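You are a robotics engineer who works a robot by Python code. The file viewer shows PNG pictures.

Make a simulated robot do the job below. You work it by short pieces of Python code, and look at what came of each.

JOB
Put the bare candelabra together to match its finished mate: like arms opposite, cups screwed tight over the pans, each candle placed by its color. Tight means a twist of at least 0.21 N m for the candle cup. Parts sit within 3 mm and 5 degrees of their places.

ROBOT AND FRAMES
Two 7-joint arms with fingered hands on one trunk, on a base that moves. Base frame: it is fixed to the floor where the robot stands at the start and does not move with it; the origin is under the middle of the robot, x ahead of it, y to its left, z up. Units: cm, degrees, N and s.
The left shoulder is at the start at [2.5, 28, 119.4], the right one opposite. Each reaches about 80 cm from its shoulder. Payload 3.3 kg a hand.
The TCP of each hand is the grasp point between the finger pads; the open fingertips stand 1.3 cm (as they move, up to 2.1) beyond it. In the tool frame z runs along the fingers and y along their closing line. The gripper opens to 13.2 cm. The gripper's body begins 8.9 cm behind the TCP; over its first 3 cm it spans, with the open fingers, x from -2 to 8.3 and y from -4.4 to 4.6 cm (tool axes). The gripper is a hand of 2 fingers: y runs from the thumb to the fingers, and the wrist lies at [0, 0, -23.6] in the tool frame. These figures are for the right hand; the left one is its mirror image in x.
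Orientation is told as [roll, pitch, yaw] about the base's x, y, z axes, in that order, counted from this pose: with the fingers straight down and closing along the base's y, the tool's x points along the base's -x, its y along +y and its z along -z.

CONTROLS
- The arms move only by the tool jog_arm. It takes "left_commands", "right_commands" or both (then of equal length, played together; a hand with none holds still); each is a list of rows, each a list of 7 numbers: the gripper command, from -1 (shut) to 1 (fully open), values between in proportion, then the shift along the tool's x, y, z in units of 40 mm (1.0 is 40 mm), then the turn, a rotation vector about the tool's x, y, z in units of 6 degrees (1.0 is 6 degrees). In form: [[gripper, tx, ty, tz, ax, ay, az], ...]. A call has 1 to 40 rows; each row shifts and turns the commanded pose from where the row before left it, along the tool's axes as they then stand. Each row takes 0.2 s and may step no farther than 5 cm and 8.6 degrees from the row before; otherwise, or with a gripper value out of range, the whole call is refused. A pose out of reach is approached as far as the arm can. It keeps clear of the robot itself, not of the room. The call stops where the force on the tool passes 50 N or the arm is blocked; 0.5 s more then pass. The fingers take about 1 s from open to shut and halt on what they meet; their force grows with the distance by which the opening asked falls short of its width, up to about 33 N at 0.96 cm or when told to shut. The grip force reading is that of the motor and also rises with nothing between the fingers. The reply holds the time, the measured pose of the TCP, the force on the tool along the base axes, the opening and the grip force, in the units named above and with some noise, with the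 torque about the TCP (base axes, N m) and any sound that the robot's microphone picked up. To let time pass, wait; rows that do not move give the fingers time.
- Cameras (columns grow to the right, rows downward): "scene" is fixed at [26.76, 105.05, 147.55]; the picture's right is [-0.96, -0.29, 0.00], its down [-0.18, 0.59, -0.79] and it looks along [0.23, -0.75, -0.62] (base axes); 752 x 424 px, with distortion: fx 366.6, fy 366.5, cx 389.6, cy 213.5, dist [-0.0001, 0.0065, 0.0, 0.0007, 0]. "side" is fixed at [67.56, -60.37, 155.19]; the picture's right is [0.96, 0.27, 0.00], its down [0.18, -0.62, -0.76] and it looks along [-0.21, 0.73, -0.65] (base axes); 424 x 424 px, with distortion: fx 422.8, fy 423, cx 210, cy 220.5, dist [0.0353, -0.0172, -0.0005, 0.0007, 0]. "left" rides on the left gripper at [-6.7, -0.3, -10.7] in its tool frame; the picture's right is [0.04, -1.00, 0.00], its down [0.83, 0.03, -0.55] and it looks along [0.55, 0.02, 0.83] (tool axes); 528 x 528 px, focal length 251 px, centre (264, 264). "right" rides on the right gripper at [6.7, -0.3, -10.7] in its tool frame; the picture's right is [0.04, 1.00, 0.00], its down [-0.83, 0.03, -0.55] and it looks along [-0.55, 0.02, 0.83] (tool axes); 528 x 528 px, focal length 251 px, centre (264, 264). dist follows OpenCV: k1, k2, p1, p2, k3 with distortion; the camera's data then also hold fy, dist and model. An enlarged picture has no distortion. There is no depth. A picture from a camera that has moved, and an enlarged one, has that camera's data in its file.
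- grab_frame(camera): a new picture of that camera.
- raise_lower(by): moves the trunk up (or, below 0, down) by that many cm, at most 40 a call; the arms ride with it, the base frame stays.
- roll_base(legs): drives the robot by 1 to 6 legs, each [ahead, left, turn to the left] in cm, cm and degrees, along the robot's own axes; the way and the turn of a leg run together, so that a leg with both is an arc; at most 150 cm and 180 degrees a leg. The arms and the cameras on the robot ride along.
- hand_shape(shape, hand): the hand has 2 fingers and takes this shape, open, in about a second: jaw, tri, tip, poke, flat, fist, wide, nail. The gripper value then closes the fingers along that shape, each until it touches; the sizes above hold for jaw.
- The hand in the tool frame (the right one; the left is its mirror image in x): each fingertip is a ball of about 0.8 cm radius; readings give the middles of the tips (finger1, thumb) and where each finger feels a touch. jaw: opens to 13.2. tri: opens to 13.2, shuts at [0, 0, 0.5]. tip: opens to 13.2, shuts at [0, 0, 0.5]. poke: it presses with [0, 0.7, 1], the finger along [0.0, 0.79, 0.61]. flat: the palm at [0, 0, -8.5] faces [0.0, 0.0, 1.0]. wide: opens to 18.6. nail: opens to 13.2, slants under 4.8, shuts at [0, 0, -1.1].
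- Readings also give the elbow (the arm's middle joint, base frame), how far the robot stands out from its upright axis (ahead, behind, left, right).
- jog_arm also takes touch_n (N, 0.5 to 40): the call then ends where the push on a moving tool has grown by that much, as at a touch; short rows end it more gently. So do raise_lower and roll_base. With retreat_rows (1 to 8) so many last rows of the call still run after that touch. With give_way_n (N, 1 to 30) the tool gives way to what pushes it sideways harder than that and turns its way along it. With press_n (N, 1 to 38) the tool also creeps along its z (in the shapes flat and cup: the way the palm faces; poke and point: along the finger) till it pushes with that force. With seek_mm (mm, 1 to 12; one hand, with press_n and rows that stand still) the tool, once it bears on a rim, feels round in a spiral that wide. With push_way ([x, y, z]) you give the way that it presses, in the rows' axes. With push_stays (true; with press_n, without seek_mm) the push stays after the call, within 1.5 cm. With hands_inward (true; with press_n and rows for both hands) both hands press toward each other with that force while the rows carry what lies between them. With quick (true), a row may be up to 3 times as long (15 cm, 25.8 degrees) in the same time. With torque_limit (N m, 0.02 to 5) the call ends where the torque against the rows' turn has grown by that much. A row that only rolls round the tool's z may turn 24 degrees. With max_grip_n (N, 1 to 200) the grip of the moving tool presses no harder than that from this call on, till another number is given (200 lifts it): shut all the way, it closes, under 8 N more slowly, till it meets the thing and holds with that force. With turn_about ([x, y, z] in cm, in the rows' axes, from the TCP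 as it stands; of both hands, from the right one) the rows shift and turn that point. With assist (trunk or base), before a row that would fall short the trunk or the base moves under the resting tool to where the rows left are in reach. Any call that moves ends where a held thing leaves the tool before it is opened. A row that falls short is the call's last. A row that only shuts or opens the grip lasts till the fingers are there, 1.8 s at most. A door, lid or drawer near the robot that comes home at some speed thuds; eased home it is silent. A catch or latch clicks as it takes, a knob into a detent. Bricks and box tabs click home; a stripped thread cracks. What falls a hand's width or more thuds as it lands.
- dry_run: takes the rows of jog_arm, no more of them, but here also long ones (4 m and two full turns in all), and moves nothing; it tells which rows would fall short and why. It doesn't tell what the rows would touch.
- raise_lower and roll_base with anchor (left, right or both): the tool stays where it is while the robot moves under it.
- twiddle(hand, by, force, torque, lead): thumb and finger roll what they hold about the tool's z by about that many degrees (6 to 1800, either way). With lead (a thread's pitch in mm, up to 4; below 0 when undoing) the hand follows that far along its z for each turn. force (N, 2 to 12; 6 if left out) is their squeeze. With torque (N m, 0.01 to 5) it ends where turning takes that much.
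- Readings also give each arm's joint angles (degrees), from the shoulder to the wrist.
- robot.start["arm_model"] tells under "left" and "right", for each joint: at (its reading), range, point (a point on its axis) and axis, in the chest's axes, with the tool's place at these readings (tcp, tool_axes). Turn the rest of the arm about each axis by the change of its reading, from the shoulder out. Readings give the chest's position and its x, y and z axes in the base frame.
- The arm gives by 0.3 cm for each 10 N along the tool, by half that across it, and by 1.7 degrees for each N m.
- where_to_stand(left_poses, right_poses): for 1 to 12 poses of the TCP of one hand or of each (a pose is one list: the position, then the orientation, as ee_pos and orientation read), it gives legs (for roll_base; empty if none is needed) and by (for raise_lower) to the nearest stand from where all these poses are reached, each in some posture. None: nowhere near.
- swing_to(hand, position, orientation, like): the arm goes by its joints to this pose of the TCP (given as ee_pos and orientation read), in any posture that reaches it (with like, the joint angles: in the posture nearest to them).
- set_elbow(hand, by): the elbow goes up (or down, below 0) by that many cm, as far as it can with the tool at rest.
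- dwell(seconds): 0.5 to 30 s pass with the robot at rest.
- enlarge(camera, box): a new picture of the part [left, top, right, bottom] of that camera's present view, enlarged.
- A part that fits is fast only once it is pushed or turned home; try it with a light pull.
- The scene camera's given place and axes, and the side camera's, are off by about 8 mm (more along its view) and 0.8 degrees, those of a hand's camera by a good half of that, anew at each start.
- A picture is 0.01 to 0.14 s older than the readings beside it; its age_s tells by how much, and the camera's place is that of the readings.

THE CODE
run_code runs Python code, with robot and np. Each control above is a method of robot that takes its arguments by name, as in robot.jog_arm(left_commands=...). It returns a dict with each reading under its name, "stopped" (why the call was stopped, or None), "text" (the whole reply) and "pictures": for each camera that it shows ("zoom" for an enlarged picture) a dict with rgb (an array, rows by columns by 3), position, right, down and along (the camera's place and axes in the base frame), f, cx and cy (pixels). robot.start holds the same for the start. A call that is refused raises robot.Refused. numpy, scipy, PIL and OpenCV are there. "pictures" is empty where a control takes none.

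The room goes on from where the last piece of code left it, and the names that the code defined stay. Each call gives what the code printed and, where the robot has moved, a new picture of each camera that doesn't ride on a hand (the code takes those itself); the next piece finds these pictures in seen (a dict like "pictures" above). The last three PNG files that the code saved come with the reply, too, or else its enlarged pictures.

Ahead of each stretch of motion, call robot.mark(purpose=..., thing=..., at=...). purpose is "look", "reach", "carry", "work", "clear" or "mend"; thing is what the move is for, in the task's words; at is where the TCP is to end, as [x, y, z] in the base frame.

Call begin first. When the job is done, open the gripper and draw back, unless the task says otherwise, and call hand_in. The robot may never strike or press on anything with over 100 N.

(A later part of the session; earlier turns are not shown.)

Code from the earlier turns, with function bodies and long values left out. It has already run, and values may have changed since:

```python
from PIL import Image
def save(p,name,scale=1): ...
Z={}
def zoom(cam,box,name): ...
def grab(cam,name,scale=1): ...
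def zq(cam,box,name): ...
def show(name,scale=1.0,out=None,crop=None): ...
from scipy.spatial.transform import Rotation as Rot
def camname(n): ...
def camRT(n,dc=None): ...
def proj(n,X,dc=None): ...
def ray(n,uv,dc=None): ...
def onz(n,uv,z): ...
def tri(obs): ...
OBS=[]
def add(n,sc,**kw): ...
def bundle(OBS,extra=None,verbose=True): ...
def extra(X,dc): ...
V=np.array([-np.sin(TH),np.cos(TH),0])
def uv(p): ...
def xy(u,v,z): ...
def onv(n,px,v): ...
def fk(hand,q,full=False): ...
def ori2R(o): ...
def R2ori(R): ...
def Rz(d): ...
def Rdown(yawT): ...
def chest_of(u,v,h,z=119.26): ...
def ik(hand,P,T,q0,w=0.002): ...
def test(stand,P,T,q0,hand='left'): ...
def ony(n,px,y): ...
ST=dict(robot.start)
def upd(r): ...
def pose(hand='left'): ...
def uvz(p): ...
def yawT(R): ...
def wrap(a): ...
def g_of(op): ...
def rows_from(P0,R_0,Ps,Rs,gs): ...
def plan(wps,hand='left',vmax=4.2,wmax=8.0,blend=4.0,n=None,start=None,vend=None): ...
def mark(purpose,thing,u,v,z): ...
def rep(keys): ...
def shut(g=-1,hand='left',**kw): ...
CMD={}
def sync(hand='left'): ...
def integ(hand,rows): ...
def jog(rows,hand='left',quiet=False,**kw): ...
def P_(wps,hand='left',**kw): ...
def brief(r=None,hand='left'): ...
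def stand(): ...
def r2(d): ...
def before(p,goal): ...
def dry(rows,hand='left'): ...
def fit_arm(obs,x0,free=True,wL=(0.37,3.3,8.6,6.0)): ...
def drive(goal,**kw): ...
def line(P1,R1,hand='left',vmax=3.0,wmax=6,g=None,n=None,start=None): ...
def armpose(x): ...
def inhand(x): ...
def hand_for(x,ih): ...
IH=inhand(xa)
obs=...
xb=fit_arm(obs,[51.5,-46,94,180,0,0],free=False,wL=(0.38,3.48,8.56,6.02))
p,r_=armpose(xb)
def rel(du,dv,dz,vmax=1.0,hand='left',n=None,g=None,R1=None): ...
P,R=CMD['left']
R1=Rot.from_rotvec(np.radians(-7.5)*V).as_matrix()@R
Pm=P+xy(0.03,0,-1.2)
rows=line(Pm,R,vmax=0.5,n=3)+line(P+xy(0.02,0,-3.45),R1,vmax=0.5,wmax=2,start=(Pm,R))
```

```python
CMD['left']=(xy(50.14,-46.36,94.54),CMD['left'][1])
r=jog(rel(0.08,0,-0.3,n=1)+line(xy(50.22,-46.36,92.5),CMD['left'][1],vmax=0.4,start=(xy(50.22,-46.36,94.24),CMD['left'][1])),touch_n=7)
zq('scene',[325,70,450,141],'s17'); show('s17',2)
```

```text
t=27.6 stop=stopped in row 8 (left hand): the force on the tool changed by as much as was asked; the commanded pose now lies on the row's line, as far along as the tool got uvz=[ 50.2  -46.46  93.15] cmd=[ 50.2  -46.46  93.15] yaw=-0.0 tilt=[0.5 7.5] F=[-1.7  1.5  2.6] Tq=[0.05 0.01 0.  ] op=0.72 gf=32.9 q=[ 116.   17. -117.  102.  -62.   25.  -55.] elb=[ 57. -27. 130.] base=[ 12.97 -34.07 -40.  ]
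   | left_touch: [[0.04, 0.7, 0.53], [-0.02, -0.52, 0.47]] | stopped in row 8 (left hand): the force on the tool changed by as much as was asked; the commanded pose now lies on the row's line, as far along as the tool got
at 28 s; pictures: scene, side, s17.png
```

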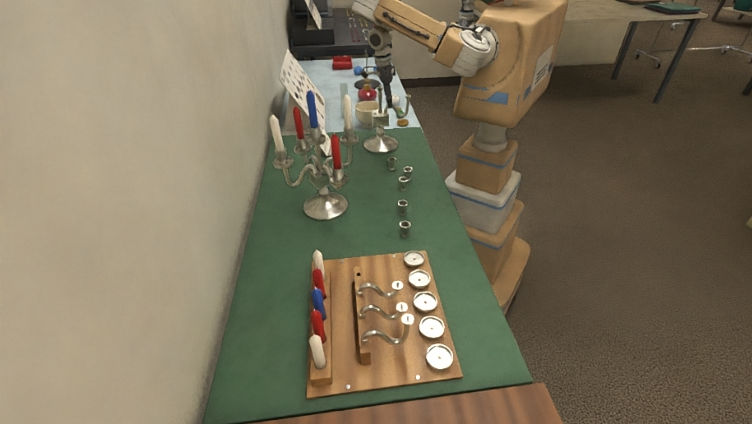

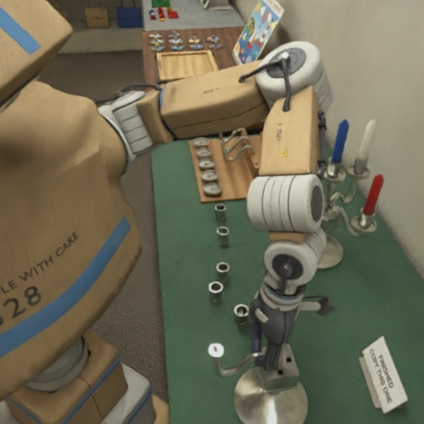

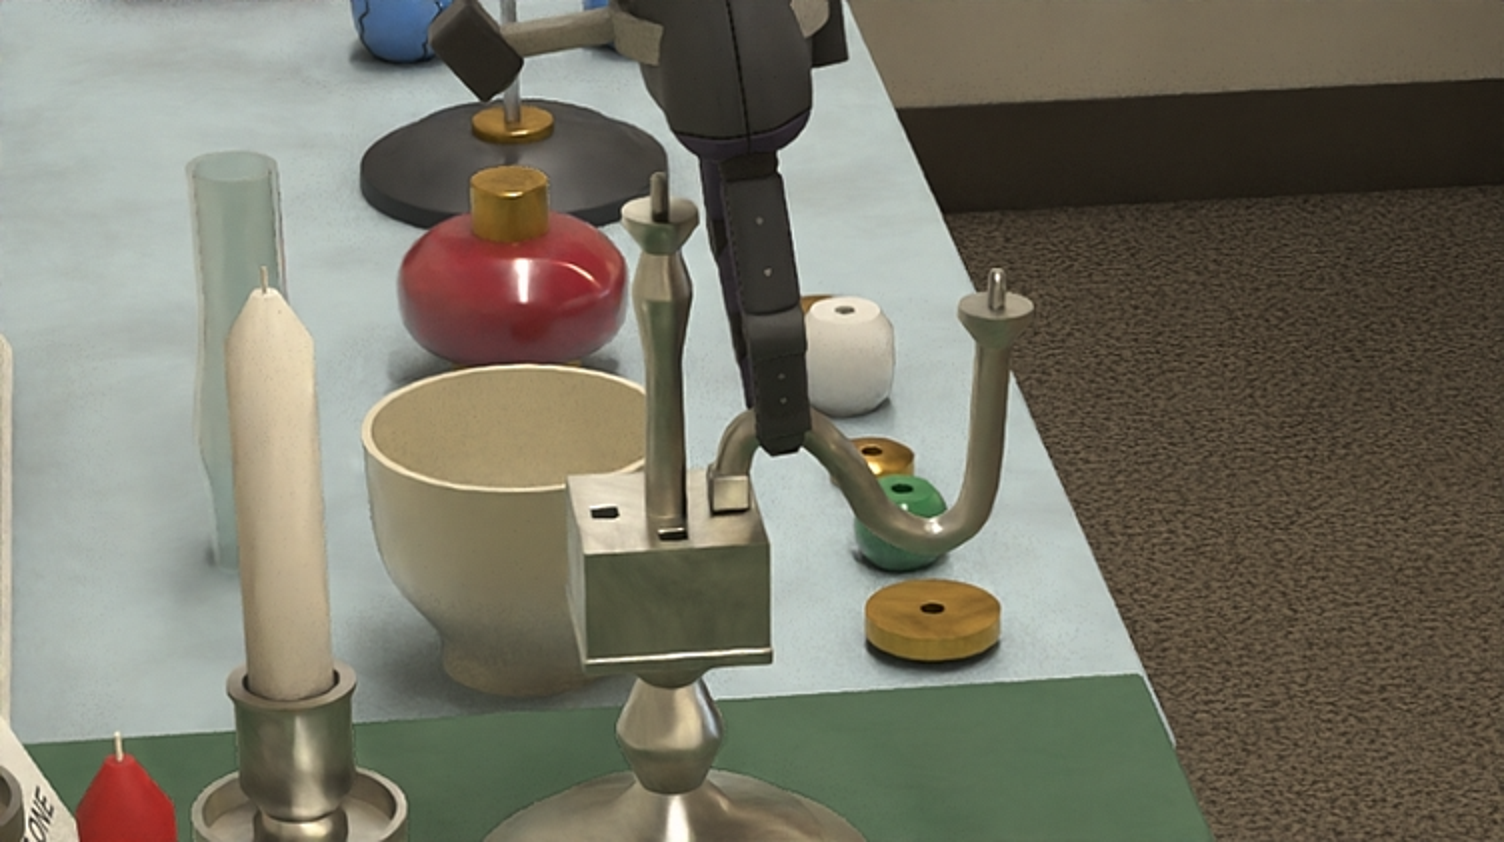

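```python
print('collar',uv(onz('s17',np.array((729,513))/2,89.81)))
mark('clear','high arm',49,-42,102)
r=jog([[g_of(3.0),0,0,0,0,0,0]],quiet=True); brief(r)
rows=P_([(49.6,-46.4,97,0),(49,-42,102,0)],vmax=2.5,blend=3)
r=jog(rows)
zq('side',[190,300,310,420],'d14'); show('d14',2.5)
zq('scene',[325,70,450,141],'s18'); show('s18',2)
grab('left','l15',2)
```

```text
collar [ 51.54 -45.44  89.81]
t=28.8 stop=None uvz=[ 50.16 -46.6   93.06] cmd=[ 50.2  -46.46  93.15] yaw=-0.0 tilt=[0.5 7.5] F=[0.5 0.1 0.5] Tq=[ 0.03  0.03 -0.02] op=3.08 gf=0.1 q=[ 116.   17. -117.  102.  -62.   25.  -55.] elb=[ 57. -27. 130.] base=[ 12.97 -34.07 -40.  ]
   | left_mean force: [-0.71, -0.09, 0.99] | right_mean force: [-0.05, 0.08, 0.17]
t=30.5 stop=None uvz=[ 48.88 -42.07 101.88] cmd=[ 49. -42. 102.] yaw=-0.1 tilt=[-0.3  0. ] F=[-0.1  0.   0.5] Tq=[ 0.    0.01 -0.02] op=3.01 gf=0.1 q=[ 131.   22. -108.  119.  -70.   30.  -44.] elb=[ 55. -22. 136.] base=[ 12.97 -34.07 -40.  ]
at 31 s; pictures: scene, side, d14.png, s18.png, l15.png
```

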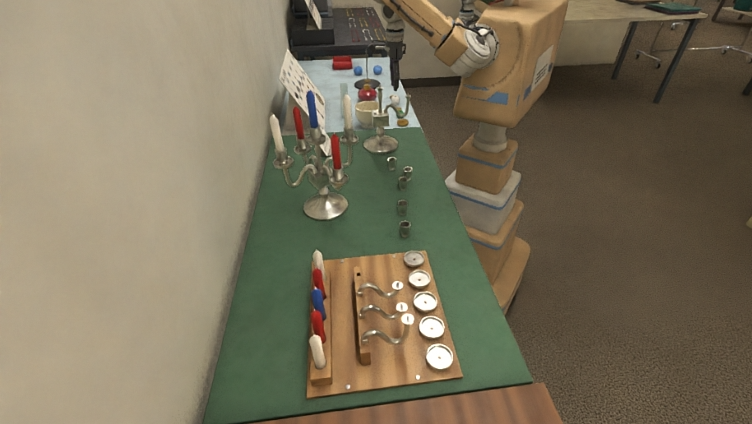

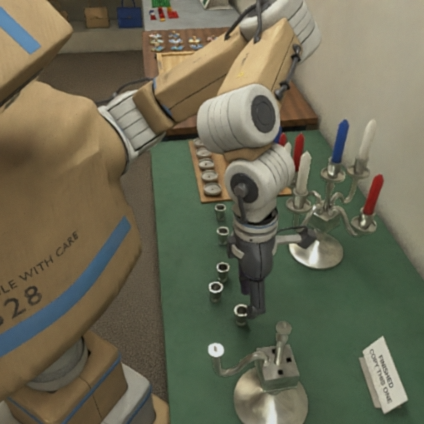

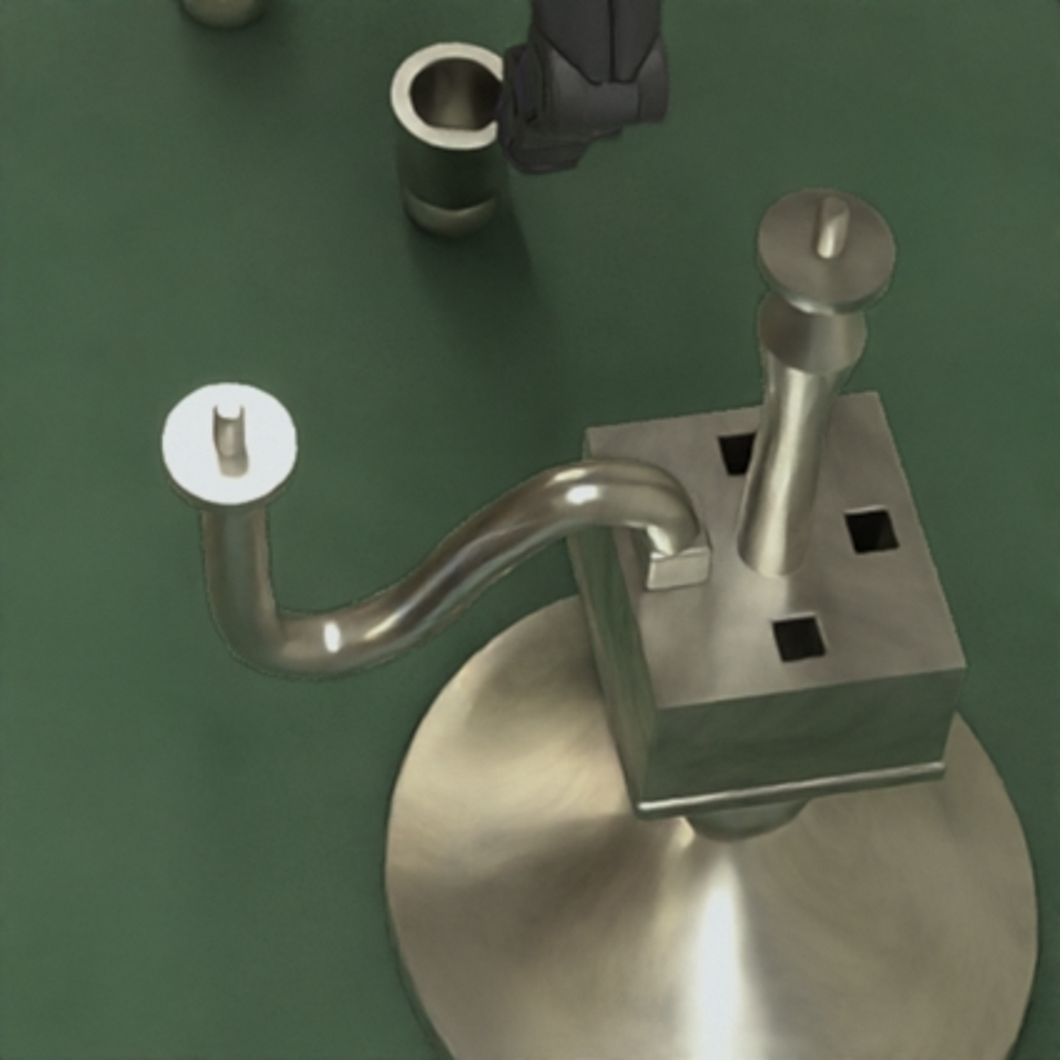

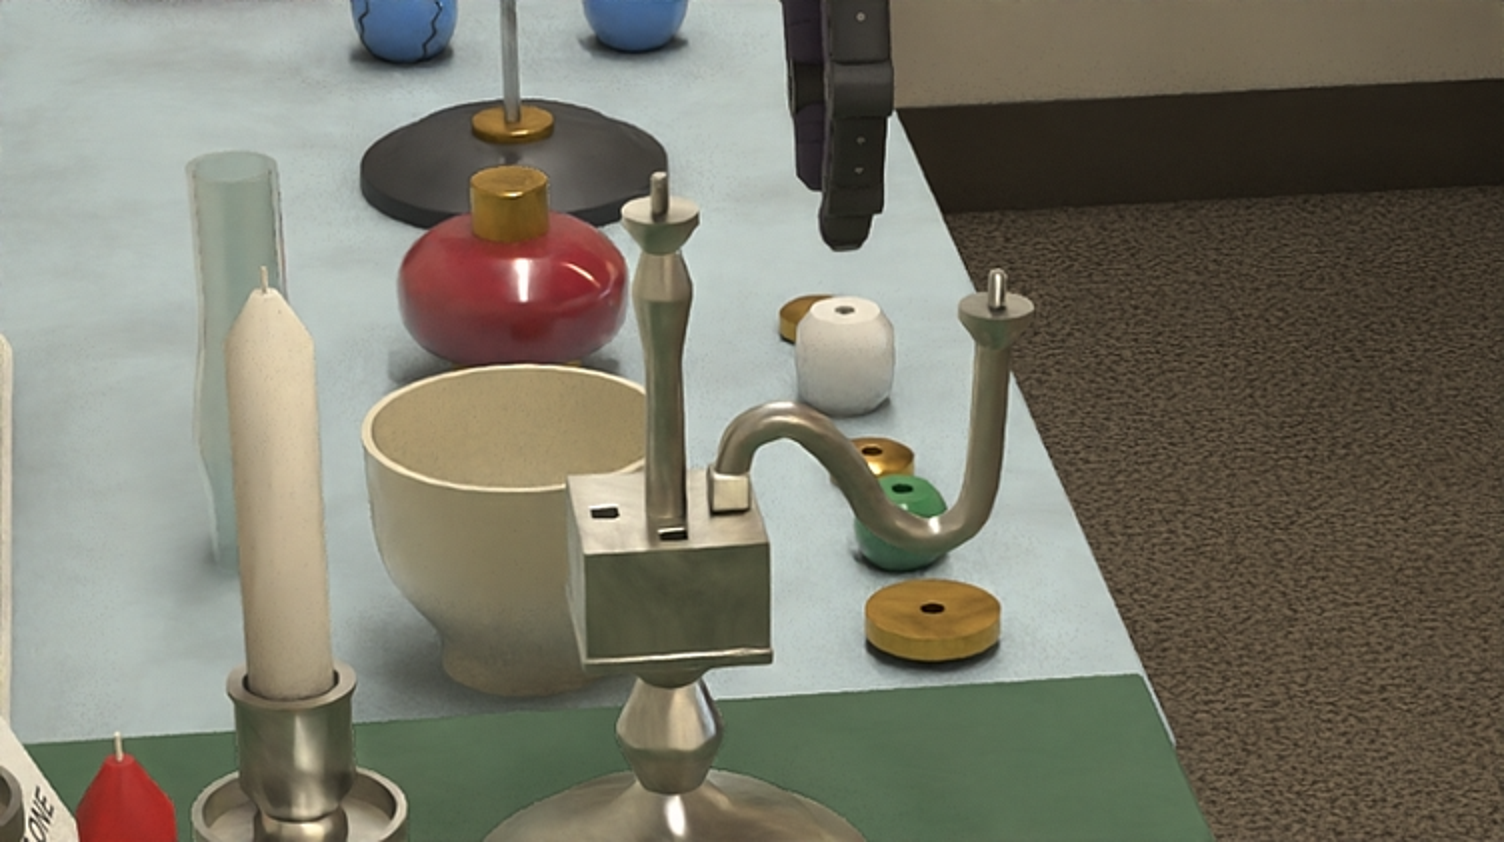

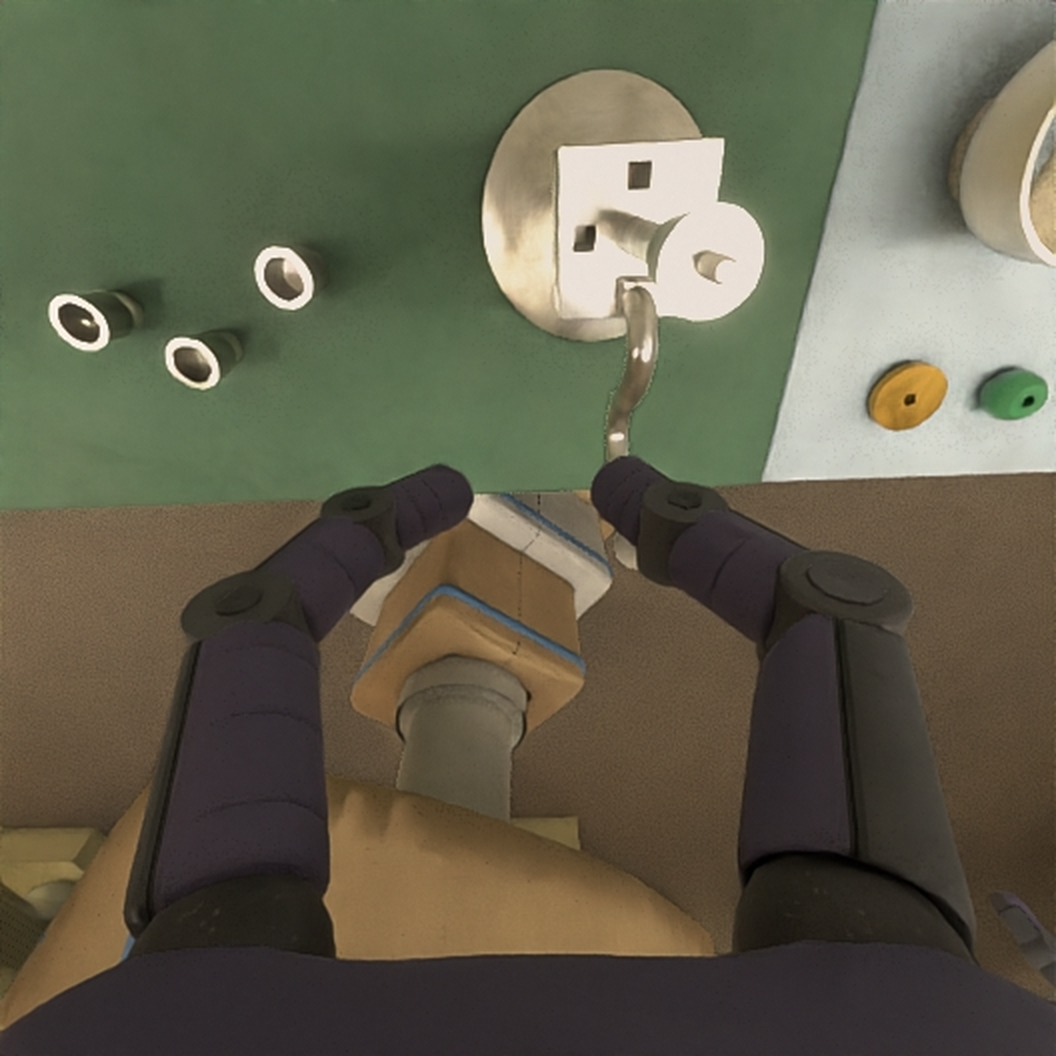

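```python
add('l15',2,Ha=(640,175),Hc=(585,238),H0d=(560,146),H0a=(724,138),H0c=(560,319),C3=(80,321),C4=(193,363),C5=(284,278))
X=bundle(OBS,extra,verbose=False); rep(['D1','D2','D3','D4','RK1a','RK1b','Ha','Hb','Hc'])
print('front disc',uv(tri([('d14',np.array((230,444))/2.5),('s18',np.array((995,305))/2)])))
PICK=np.array([13,-8,-40.])
v2=float(uvz(X['D2'])[1])
mark('reach','low arm',64.9,v2,84.8)
r=drive(PICK)
rows=P_([(57,4,101,0),(64.9,v2-3,94,0),(64.9,v2,88.5,0)],blend=[8,3])
if dry(rows):
    r=jog(rows+rel(0,0,0,n=1))
    zq('left',[130,110,400,400],'l16'); show('l16',2)
```

```text
scene [ 0.32 -0.03 -1.58] [-1.21 -0.03  0.17]
side [-0.2   0.19 -0.59] [-0.54 -0.18 -0.08]
left [-0.35  0.37  0.33] [ 0.09  0.05 -0.09]
right [0.37 0.05 0.45] [-0.08  0.23  0.16]
D1 [58.43 26.58 87.5 ] [('s1', 0.3), ('d2', 0.6), ('l1', 0.3), ('l3', 0.1)]
D2 [58.58 32.56 83.28] [('s1', 0.2), ('l1', 0.3)]
D3 [58.56 38.56 83.27] [('s2', 0.2), ('d2', 0.4), ('l1', 0.2)]
D4 [58.4  44.57 87.48] [('s2', 0.2), ('l1', 0.3), ('l2', 0.7)]
RK1a [68.16 24.17 81.43] [('d2', 0.5), ('l1', 0.6), ('l2', 0.6)]
RK1b [66.21 24.12 81.55] [('d2', 0.8), ('l1', 1.0), ('l3', 0.2)]
Ha [ 55.53 -46.09  89.79] [('s3', 0.1), ('d1', 0.2), ('r1', 0.5), ('l13', 0.0), ('l15', 0.6)]
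Hb [ 51.55 -46.08  89.8 ] [('s3', 0.2), ('d1', 0.2), ('r1', 0.6), ('l13', 0.3)]
Hc [ 53.52 -44.08  89.81] [('s3', 1.0), ('r1', 0.4), ('l13', 0.3), ('l15', 0.6)]
front disc [ 42.89 -46.22  95.88]
t=32.8 stop=None uvz=[ 49.05 -15.9  101.96] cmd=[ 49.18 -15.82 102.08] yaw=0.1 tilt=[-0.1  0.1] F=[-0.1 -0.1  0.1] Tq=[ 0.01 -0.   -0.02] op=3.01 gf=0.1 q=[ 131.   22. -108.  119.  -70.   30.  -44.] elb=[ 56.   4. 136.] base=[ 13.09  -7.76 -40.2 ]
left hand would fall short: row 8, 9, 10, 11, 12, 13, 14, 15 (row 8: joint 3, 5 at its end (1 is at the shoulder); short by 2.3 cm and 0.0 degrees; another posture of the arm reaches the last pose; with assist the robot looks for a place from which the rows are in reach)
left fingertips at the last pose, as now bent (base frame): [[44.5, 58.3, 87.7], [46.4, 54.1, 87.7]]
at 33 s; pictures: scene, side
```

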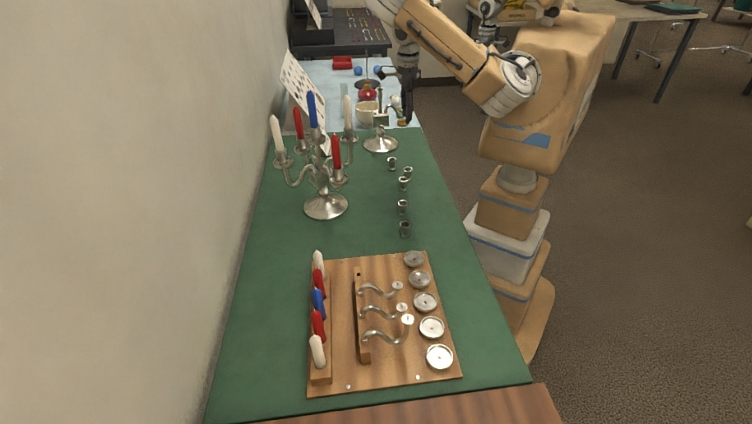

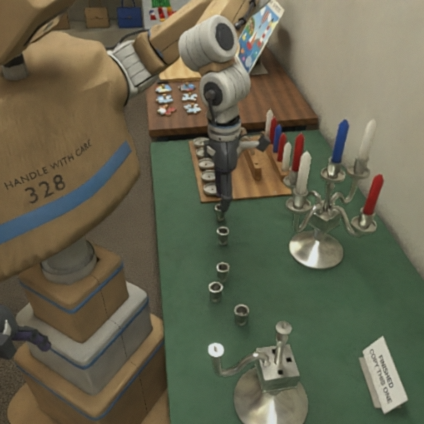

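```python
def dtxt(rows,hand='left'):
    t=robot.dry_run(**{hand+'_commands':rows[:40]})['text']; return t.split('\n')[0]
for wp in ([(56,2,93,0),(64.9,v2-5,90,0),(64.9,v2,88.5,0)],
           [(55,-2,90,0),(60,14,89,0),(64.9,v2,88.5,0)],
           [(56,0,97,0),(66,14,94,0),(64.9,v2,88.5,0)],
           [(56,0,92,0),(66,14,89,0),(64.9,v2,88.5,0)],
           [(56,0,92,0),(66,14,89,0),(64.9,v2,88.5,0),(64.9,v2,84.8,0)]):
    print(dtxt(P_(wp,blend=6)))
print(robot.where_to_stand(left_poses=[list(xy(64.9,v2,84.8))+[0,0,24.2],list(xy(64.9,v2,92))+[0,0,24.2]])['text'])
```

```text
left hand would fall short: row 9, 10, 11, 12, 13, 14, 15 (row 9: joint 3, 5 at its end (1 is at the shoulder); short by 4.0 cm and 0.0 degrees; another posture of the arm reaches the last pose; with assist the robot looks for a place from which the rows are in reach)
left hand would fall short: row 10, 11, 12, 13, 14, 15, 16 (row 10: joint 3, 5 at its end (1 is at the shoulder); short by 3.1 cm and 0.0 degrees; another posture of the arm reaches the last pose; with assist the robot looks for a place from which the rows are in reach)
left hand would fall short: row 9, 10, 11, 12, 13, 14, 15, 16 (row 9: joint 3, 5 at its end (1 is at the shoulder); short by 2.1 cm and 0.0 degrees; another posture of the arm reaches the last pose; with assist the robot looks for a place from which the rows are in reach)
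left hand would fall short: row 10, 11, 12, 13, 14, 15, 16 (row 10: joint 3, 5 at its end (1 is at the shoulder); short by 0.7 cm and 0.0 degrees; another posture of the arm reaches the last pose; with assist the robot looks for a place from which the rows are in reach)
left hand would fall short: row 11, 12, 13, 14, 15 (row 11: joint 3, 5 at its end (1 is at the shoulder); short by 3.7 cm and 0.0 degrees; another posture of the arm reaches the last pose; with assist the robot looks for a place from which the rows are in reach)
legs: []
by: 0.0
at 33 s; pictures: scene, side
```

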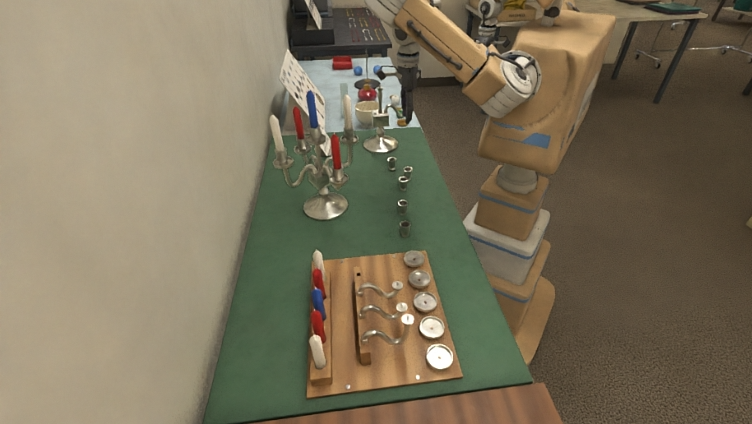

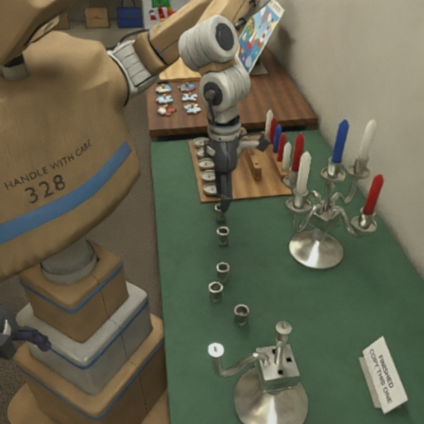

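```python
def after(goal,hand='left'):
    s=stand(); Rr=Rz(goal[2]-s[2]); P,R=CMD[hand]
    return Rr@(P-xy(s[0],s[1],0))+xy(goal[0],goal[1],0),Rr@R
def emul(goal,wps,**kw):
    st=after(goal); return uv(st[0]),dtxt(plan(wps,start=st,**kw))[:170]
for g in [(13,4,-22),(13,0,-25),(13,6,-30),(13,10,-25)]:
    for vv in (32.56,44.57):
        print(g,vv,emul(np.array(g,float),[(64.9,vv-4,95,0),(64.9,vv,89,0),(64.9,vv,84.8,0),(64.9,vv,95,0)],blend=3))
```

```text
(13, 4, -22) 32.56 (array([ 49.8 ,   7.61, 102.08]), 'every row is in reach')
(13, 4, -22) 44.57 (array([ 49.8 ,   7.61, 102.08]), 'every row is in reach')
(13, 0, -25) 32.56 (array([ 49.94,   1.68, 102.08]), 'every row is in reach')
(13, 0, -25) 44.57 (array([ 49.94,   1.68, 102.08]), 'left hand would fall short: row 9, 10, 11, 15, 16, 17 (row 9: joint 3, 5 at its end (1 is at the shoulder); short by 0.4 cm and 0.0 degrees; another posture of the arm re')
(13, 6, -30) 32.56 (array([ 49.94,   4.45, 102.08]), 'every row is in reach')
(13, 6, -30) 44.57 (array([ 49.94,   4.45, 102.08]), 'left hand would fall short: row 9, 10, 11, 12, 15, 16, 17 (row 9: joint 3, 5 at its end (1 is at the shoulder); short by 1.7 cm and 0.0 degrees; another posture of the ar')
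(13, 10, -25) 32.56 (array([ 49.94,  11.68, 102.08]), 'every row is in reach')
(13, 10, -25) 44.57 (array([ 49.94,  11.68, 102.08]), 'every row is in reach')
at 33 s; pictures: scene, side
```

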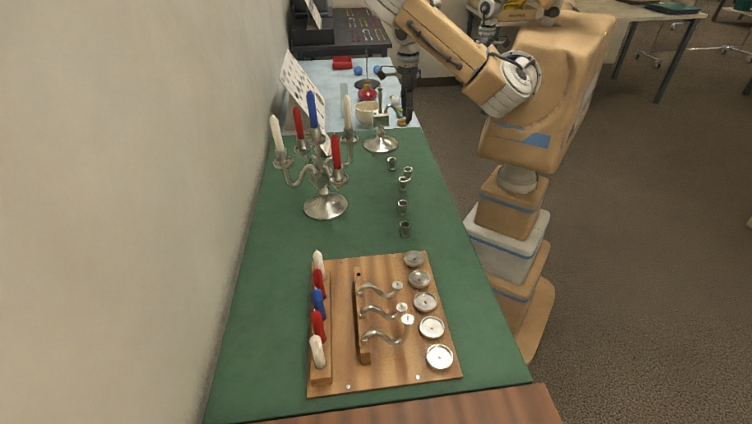

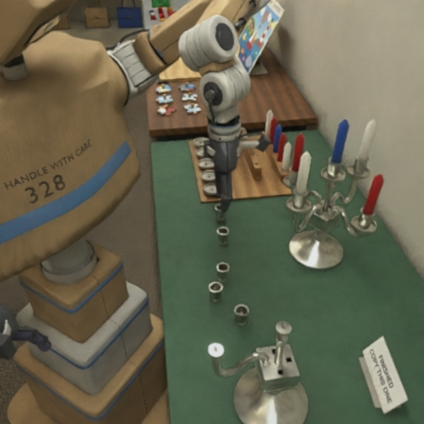

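```python
PICK=np.array([13,4,-24.])
r=drive(PICK)
rows=P_([(64.9,v2-2,94,0),(64.9,v2,88.3,0)],blend=4)
if dry(rows):
    r=jog(rows+rel(0,0,0,n=1))
    zq('left',[130,110,400,400],'l16'); show('l16',2)
    for k in ['D2','D3','G2','G3','G4']: print(k,proj('l16',X[k])*2)
```

```text
t=34.2 stop=None uvz=[ 49.75   6.02 101.85] cmd=[ 49.85   6.13 101.97] yaw=16.1 tilt=[0.1 0. ] F=[-0.3 -0.1 -0.4] Tq=[-0.01  0.   -0.01] op=3.01 gf=0.0 q=[ 131.   22. -109.  118.  -70.   30.  -44.] elb=[ 50.  27. 136.] base=[ 13.17   3.81 -23.9 ]
t=37.8 stop=None uvz=[64.67 32.41 88.08] cmd=[64.9  32.56 88.3 ] yaw=-0.1 tilt=[-0.3  0.1] F=[-0.6  0.4 -0.4] Tq=[-0.03 -0.01 -0.01] op=3.01 gf=0.0 q=[ 119.   63. -132.   99.  -71.    9. -124.] elb=[ 50.  45. 125.] base=[ 13.17   3.77 -23.9 ]
D2 [547.66 629.97]
D3 [269.6  640.52]
G2 [732.49 685.54]
G3 [499.84 693.2 ]
G4 [267.99 701.5 ]
at 38 s; pictures: scene, side, l16.png
```

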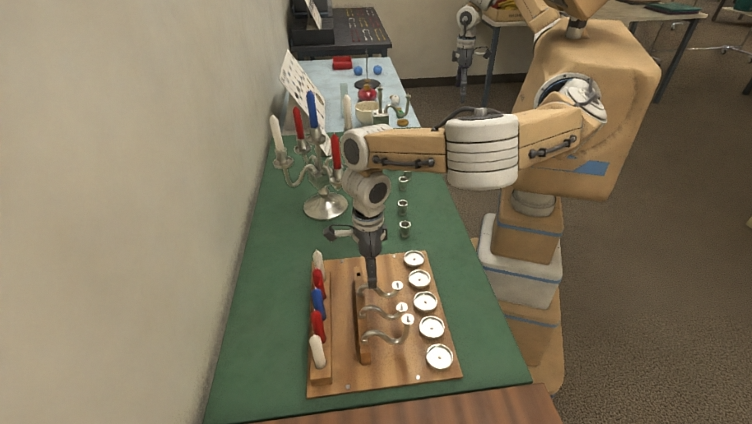

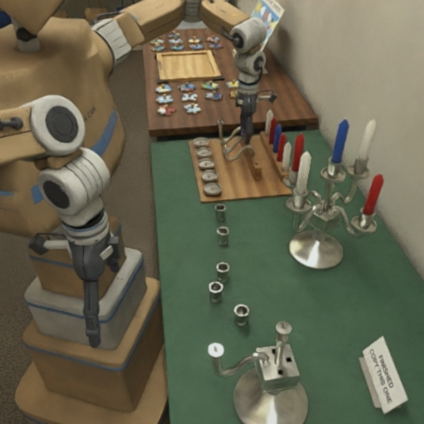

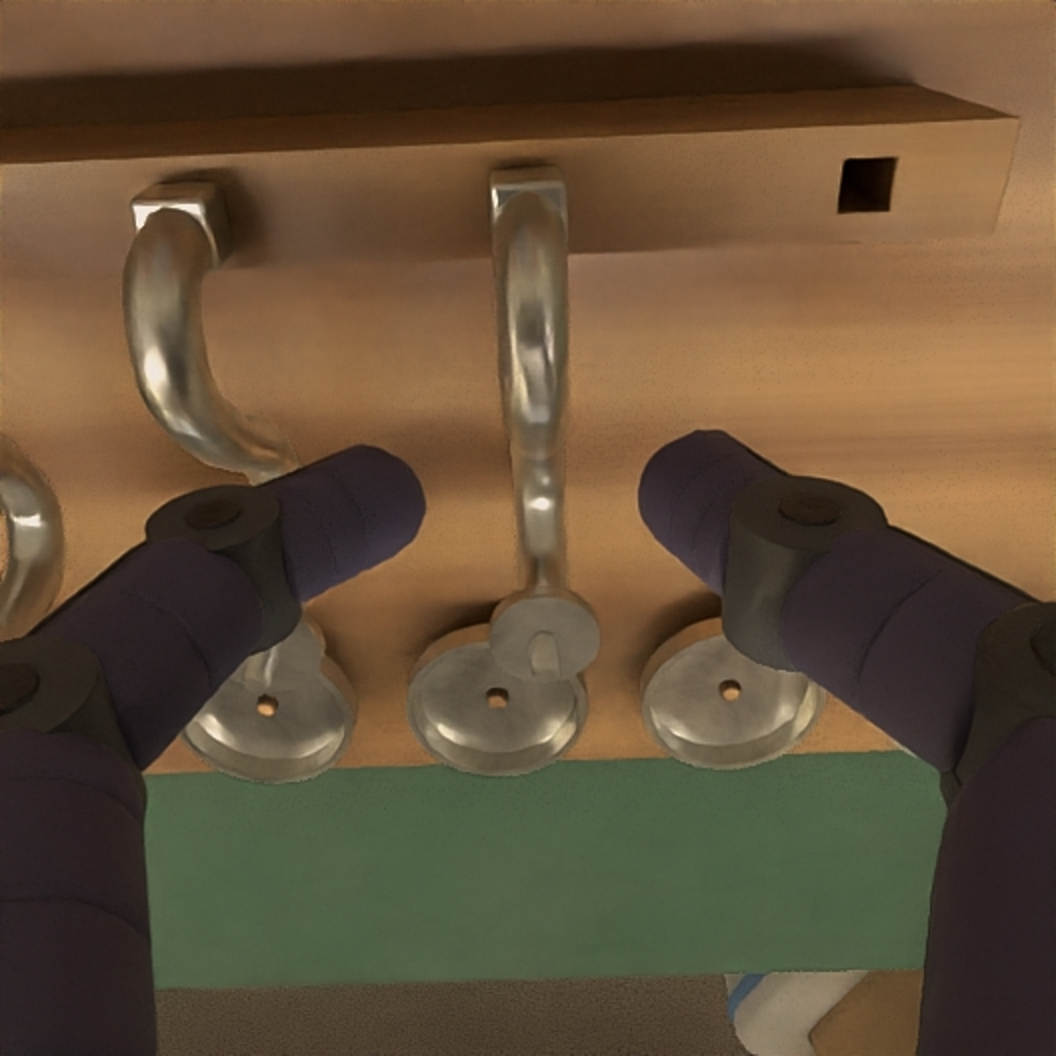

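```python
CMD['left']=(CMD['left'][0]+xy(-0.15,-0.12,-0.12),CMD['left'][1])
c=uv(onz('l16',np.array((534,340))/2,84.4)); col=uv(onz('l16',np.array((528,167))/2,81.5)); print(c,col,uv(onz('l16',np.array((867,185))/2,81.5)))
vv=c[1]; uu=col[0]-0.63-2.3
r=jog(P_([(uu,vv,84.72,0)],vmax=1.5))
r=shut()
ARM_IN=dict(P=pose(),col=np.array([col[0]-0.63,col[1],81.5]))
zq('left',[190,130,340,380],'l17')
mark('carry','low arm',53.5,-50.3,93.2)
r=jog(rel(0,0,4.6,vmax=0.8),touch_n=12)
zq('left',[190,130,340,380],'l18')
def side_by(names,out='cmp.png',s=1.5):
    a=np.hstack([Z[n]['rgb'] for n in names]); im=Image.fromarray(a.astype(np.uint8)); im.resize((int(im.width*s),int(im.height*s)),Image.BICUBIC).save(out)
side_by(['l17','l18'])
zq('scene',[320,225,445,300],'s19'); show('s19',2)
```

```text
[65.41 32.63 84.4 ] [67.52 32.62 81.5 ] [66.96 26.58 81.5 ]
t=39.1 stop=None uvz=[64.57 32.67 84.62] cmd=[64.59 32.63 84.72] yaw=-0.1 tilt=[-0.3  0.1] F=[-1.  -0.4  0.7] Tq=[-0.01  0.02 -0.01] op=3.01 gf=0.1 q=[ 111.   64. -129.   97.  -67.    6. -125.] elb=[ 50.  46. 123.] base=[ 13.17   3.77 -23.9 ]
t=40.9 stop=None uvz=[64.56 32.69 84.6 ] cmd=[64.59 32.63 84.72] yaw=-0.1 tilt=[-0.3  0.1] F=[-1.4 -0.4 -0.2] Tq=[0.01 0.03 0.02] op=0.86 gf=32.4 q=[ 111.   64. -129.   97.  -67.    6. -125.] elb=[ 50.  46. 123.] base=[ 13.17   3.77 -23.9 ]
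   | left_mean force: [-0.08, 0.0, 0.08] | left_touch: [[-0.04, 0.34, 0.5], [-0.07, -0.87, 0.55]] | right_mean force: [0.01, -0.01, -0.04]
t=41.8 stop=stopped in row 2 (left hand): the force on the tool changed by as much as was asked; the commanded pose now lies on the row's line, as far along as the tool got uvz=[64.17 32.82 85.02] cmd=[64.17 32.82 85.02] yaw=-0.1 tilt=[-0.1  0.1] F=[-6.8  1.1  8.1] Tq=[ 0.01  0.02 -0.04] op=0.82 gf=33.2 q=[ 112.   64. -129.   97.  -68.    6. -125.] elb=[ 50.  45. 123.] base=[ 13.17   3.77 -23.9 ]
   | left_touch: [[-0.45, 0.22, 1.11], [-0.38, -0.82, 0.77]] | stopped in row 2 (left hand): the force on the tool changed by as much as was asked; the commanded pose now lies on the row's line, as far along as the tool got
at 42 s; pictures: scene, side, cmp.png, s19.png
```

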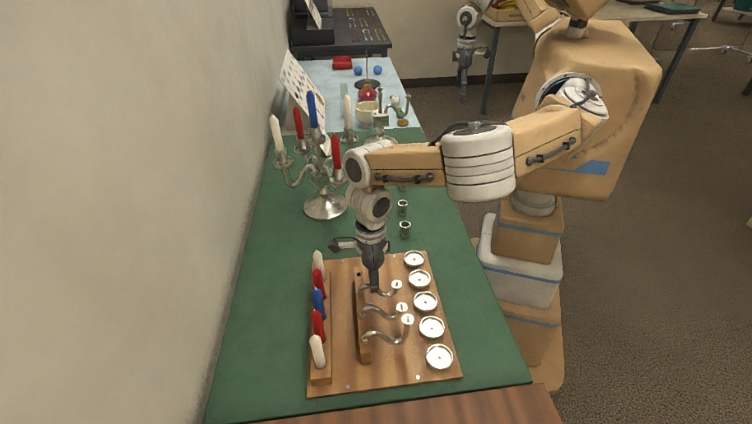

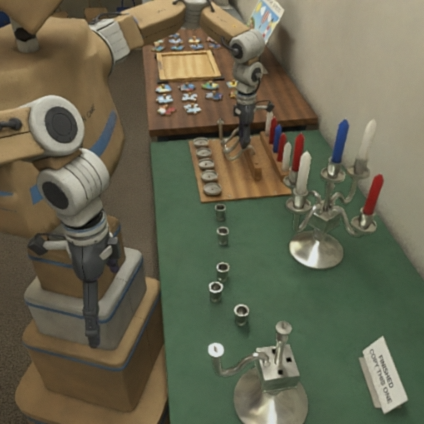

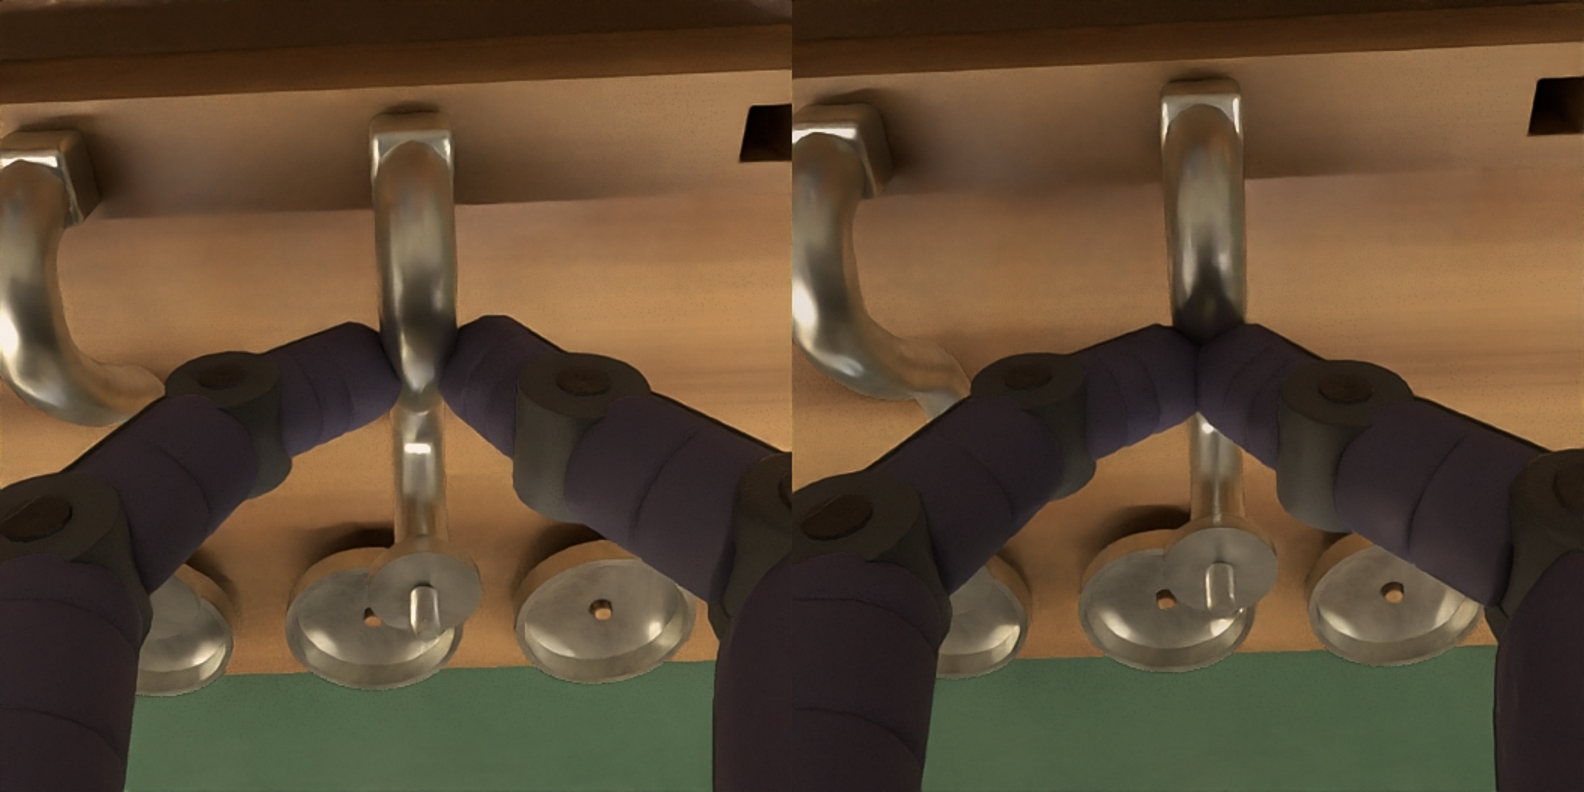

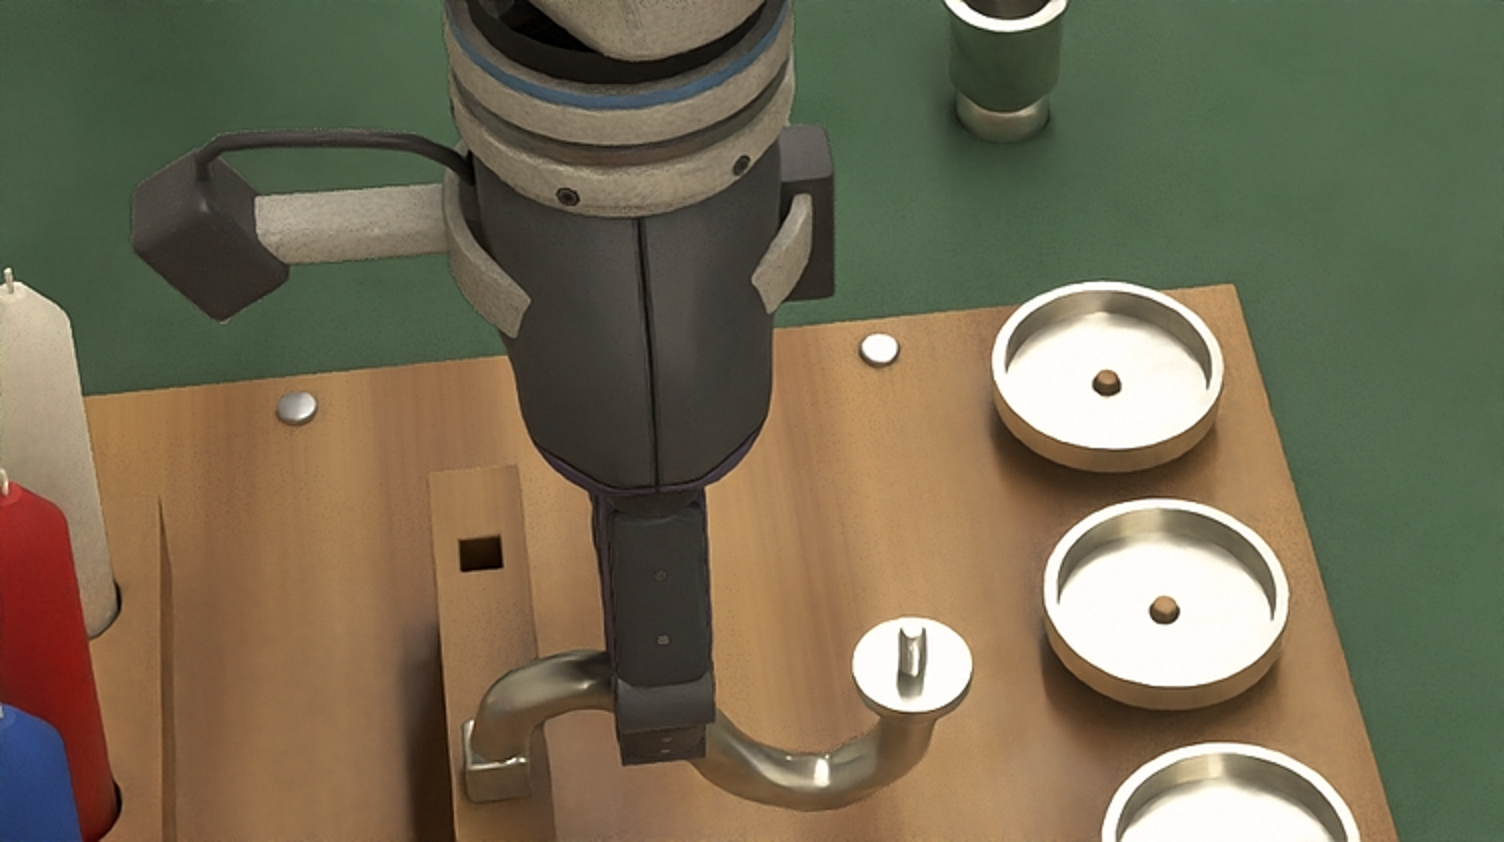

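```python
print(ST['left_fingertips'])
mark('mend','low arm',65.4,32.4,84.7)
r=jog([[g_of(3.0),0,0,0,0,0,0]])
print(ST['left_fingertips'])
zq('left',[190,130,340,380],'l19'); show('l19',2)
zq('side',[210,110,290,190],'d15'); show('d15',2.5)
```

```text
[[0.02, 0.5, 0.23], [-0.04, -0.79, 0.14]]
t=44.5 stop=None uvz=[64.14 32.8  85.07] cmd=[64.17 32.82 85.02] yaw=-0.1 tilt=[-0.1  0.2] F=[-0.   0.7 -1.1] Tq=[ 0.   -0.02 -0.03] op=2.94 gf=0.1 q=[ 112.   64. -129.   98.  -68.    6. -124.] elb=[ 50.  46. 123.] base=[ 13.17   3.77 -23.9 ]
   | left_mean force: [-0.28, -0.13, 0.11] | right_mean force: [0.16, -0.19, 0.01]
[[0.0, 2.26, 0.48], [-0.03, -2.41, 0.52]]
at 45 s; pictures: scene, side, l19.png, d15.png
```

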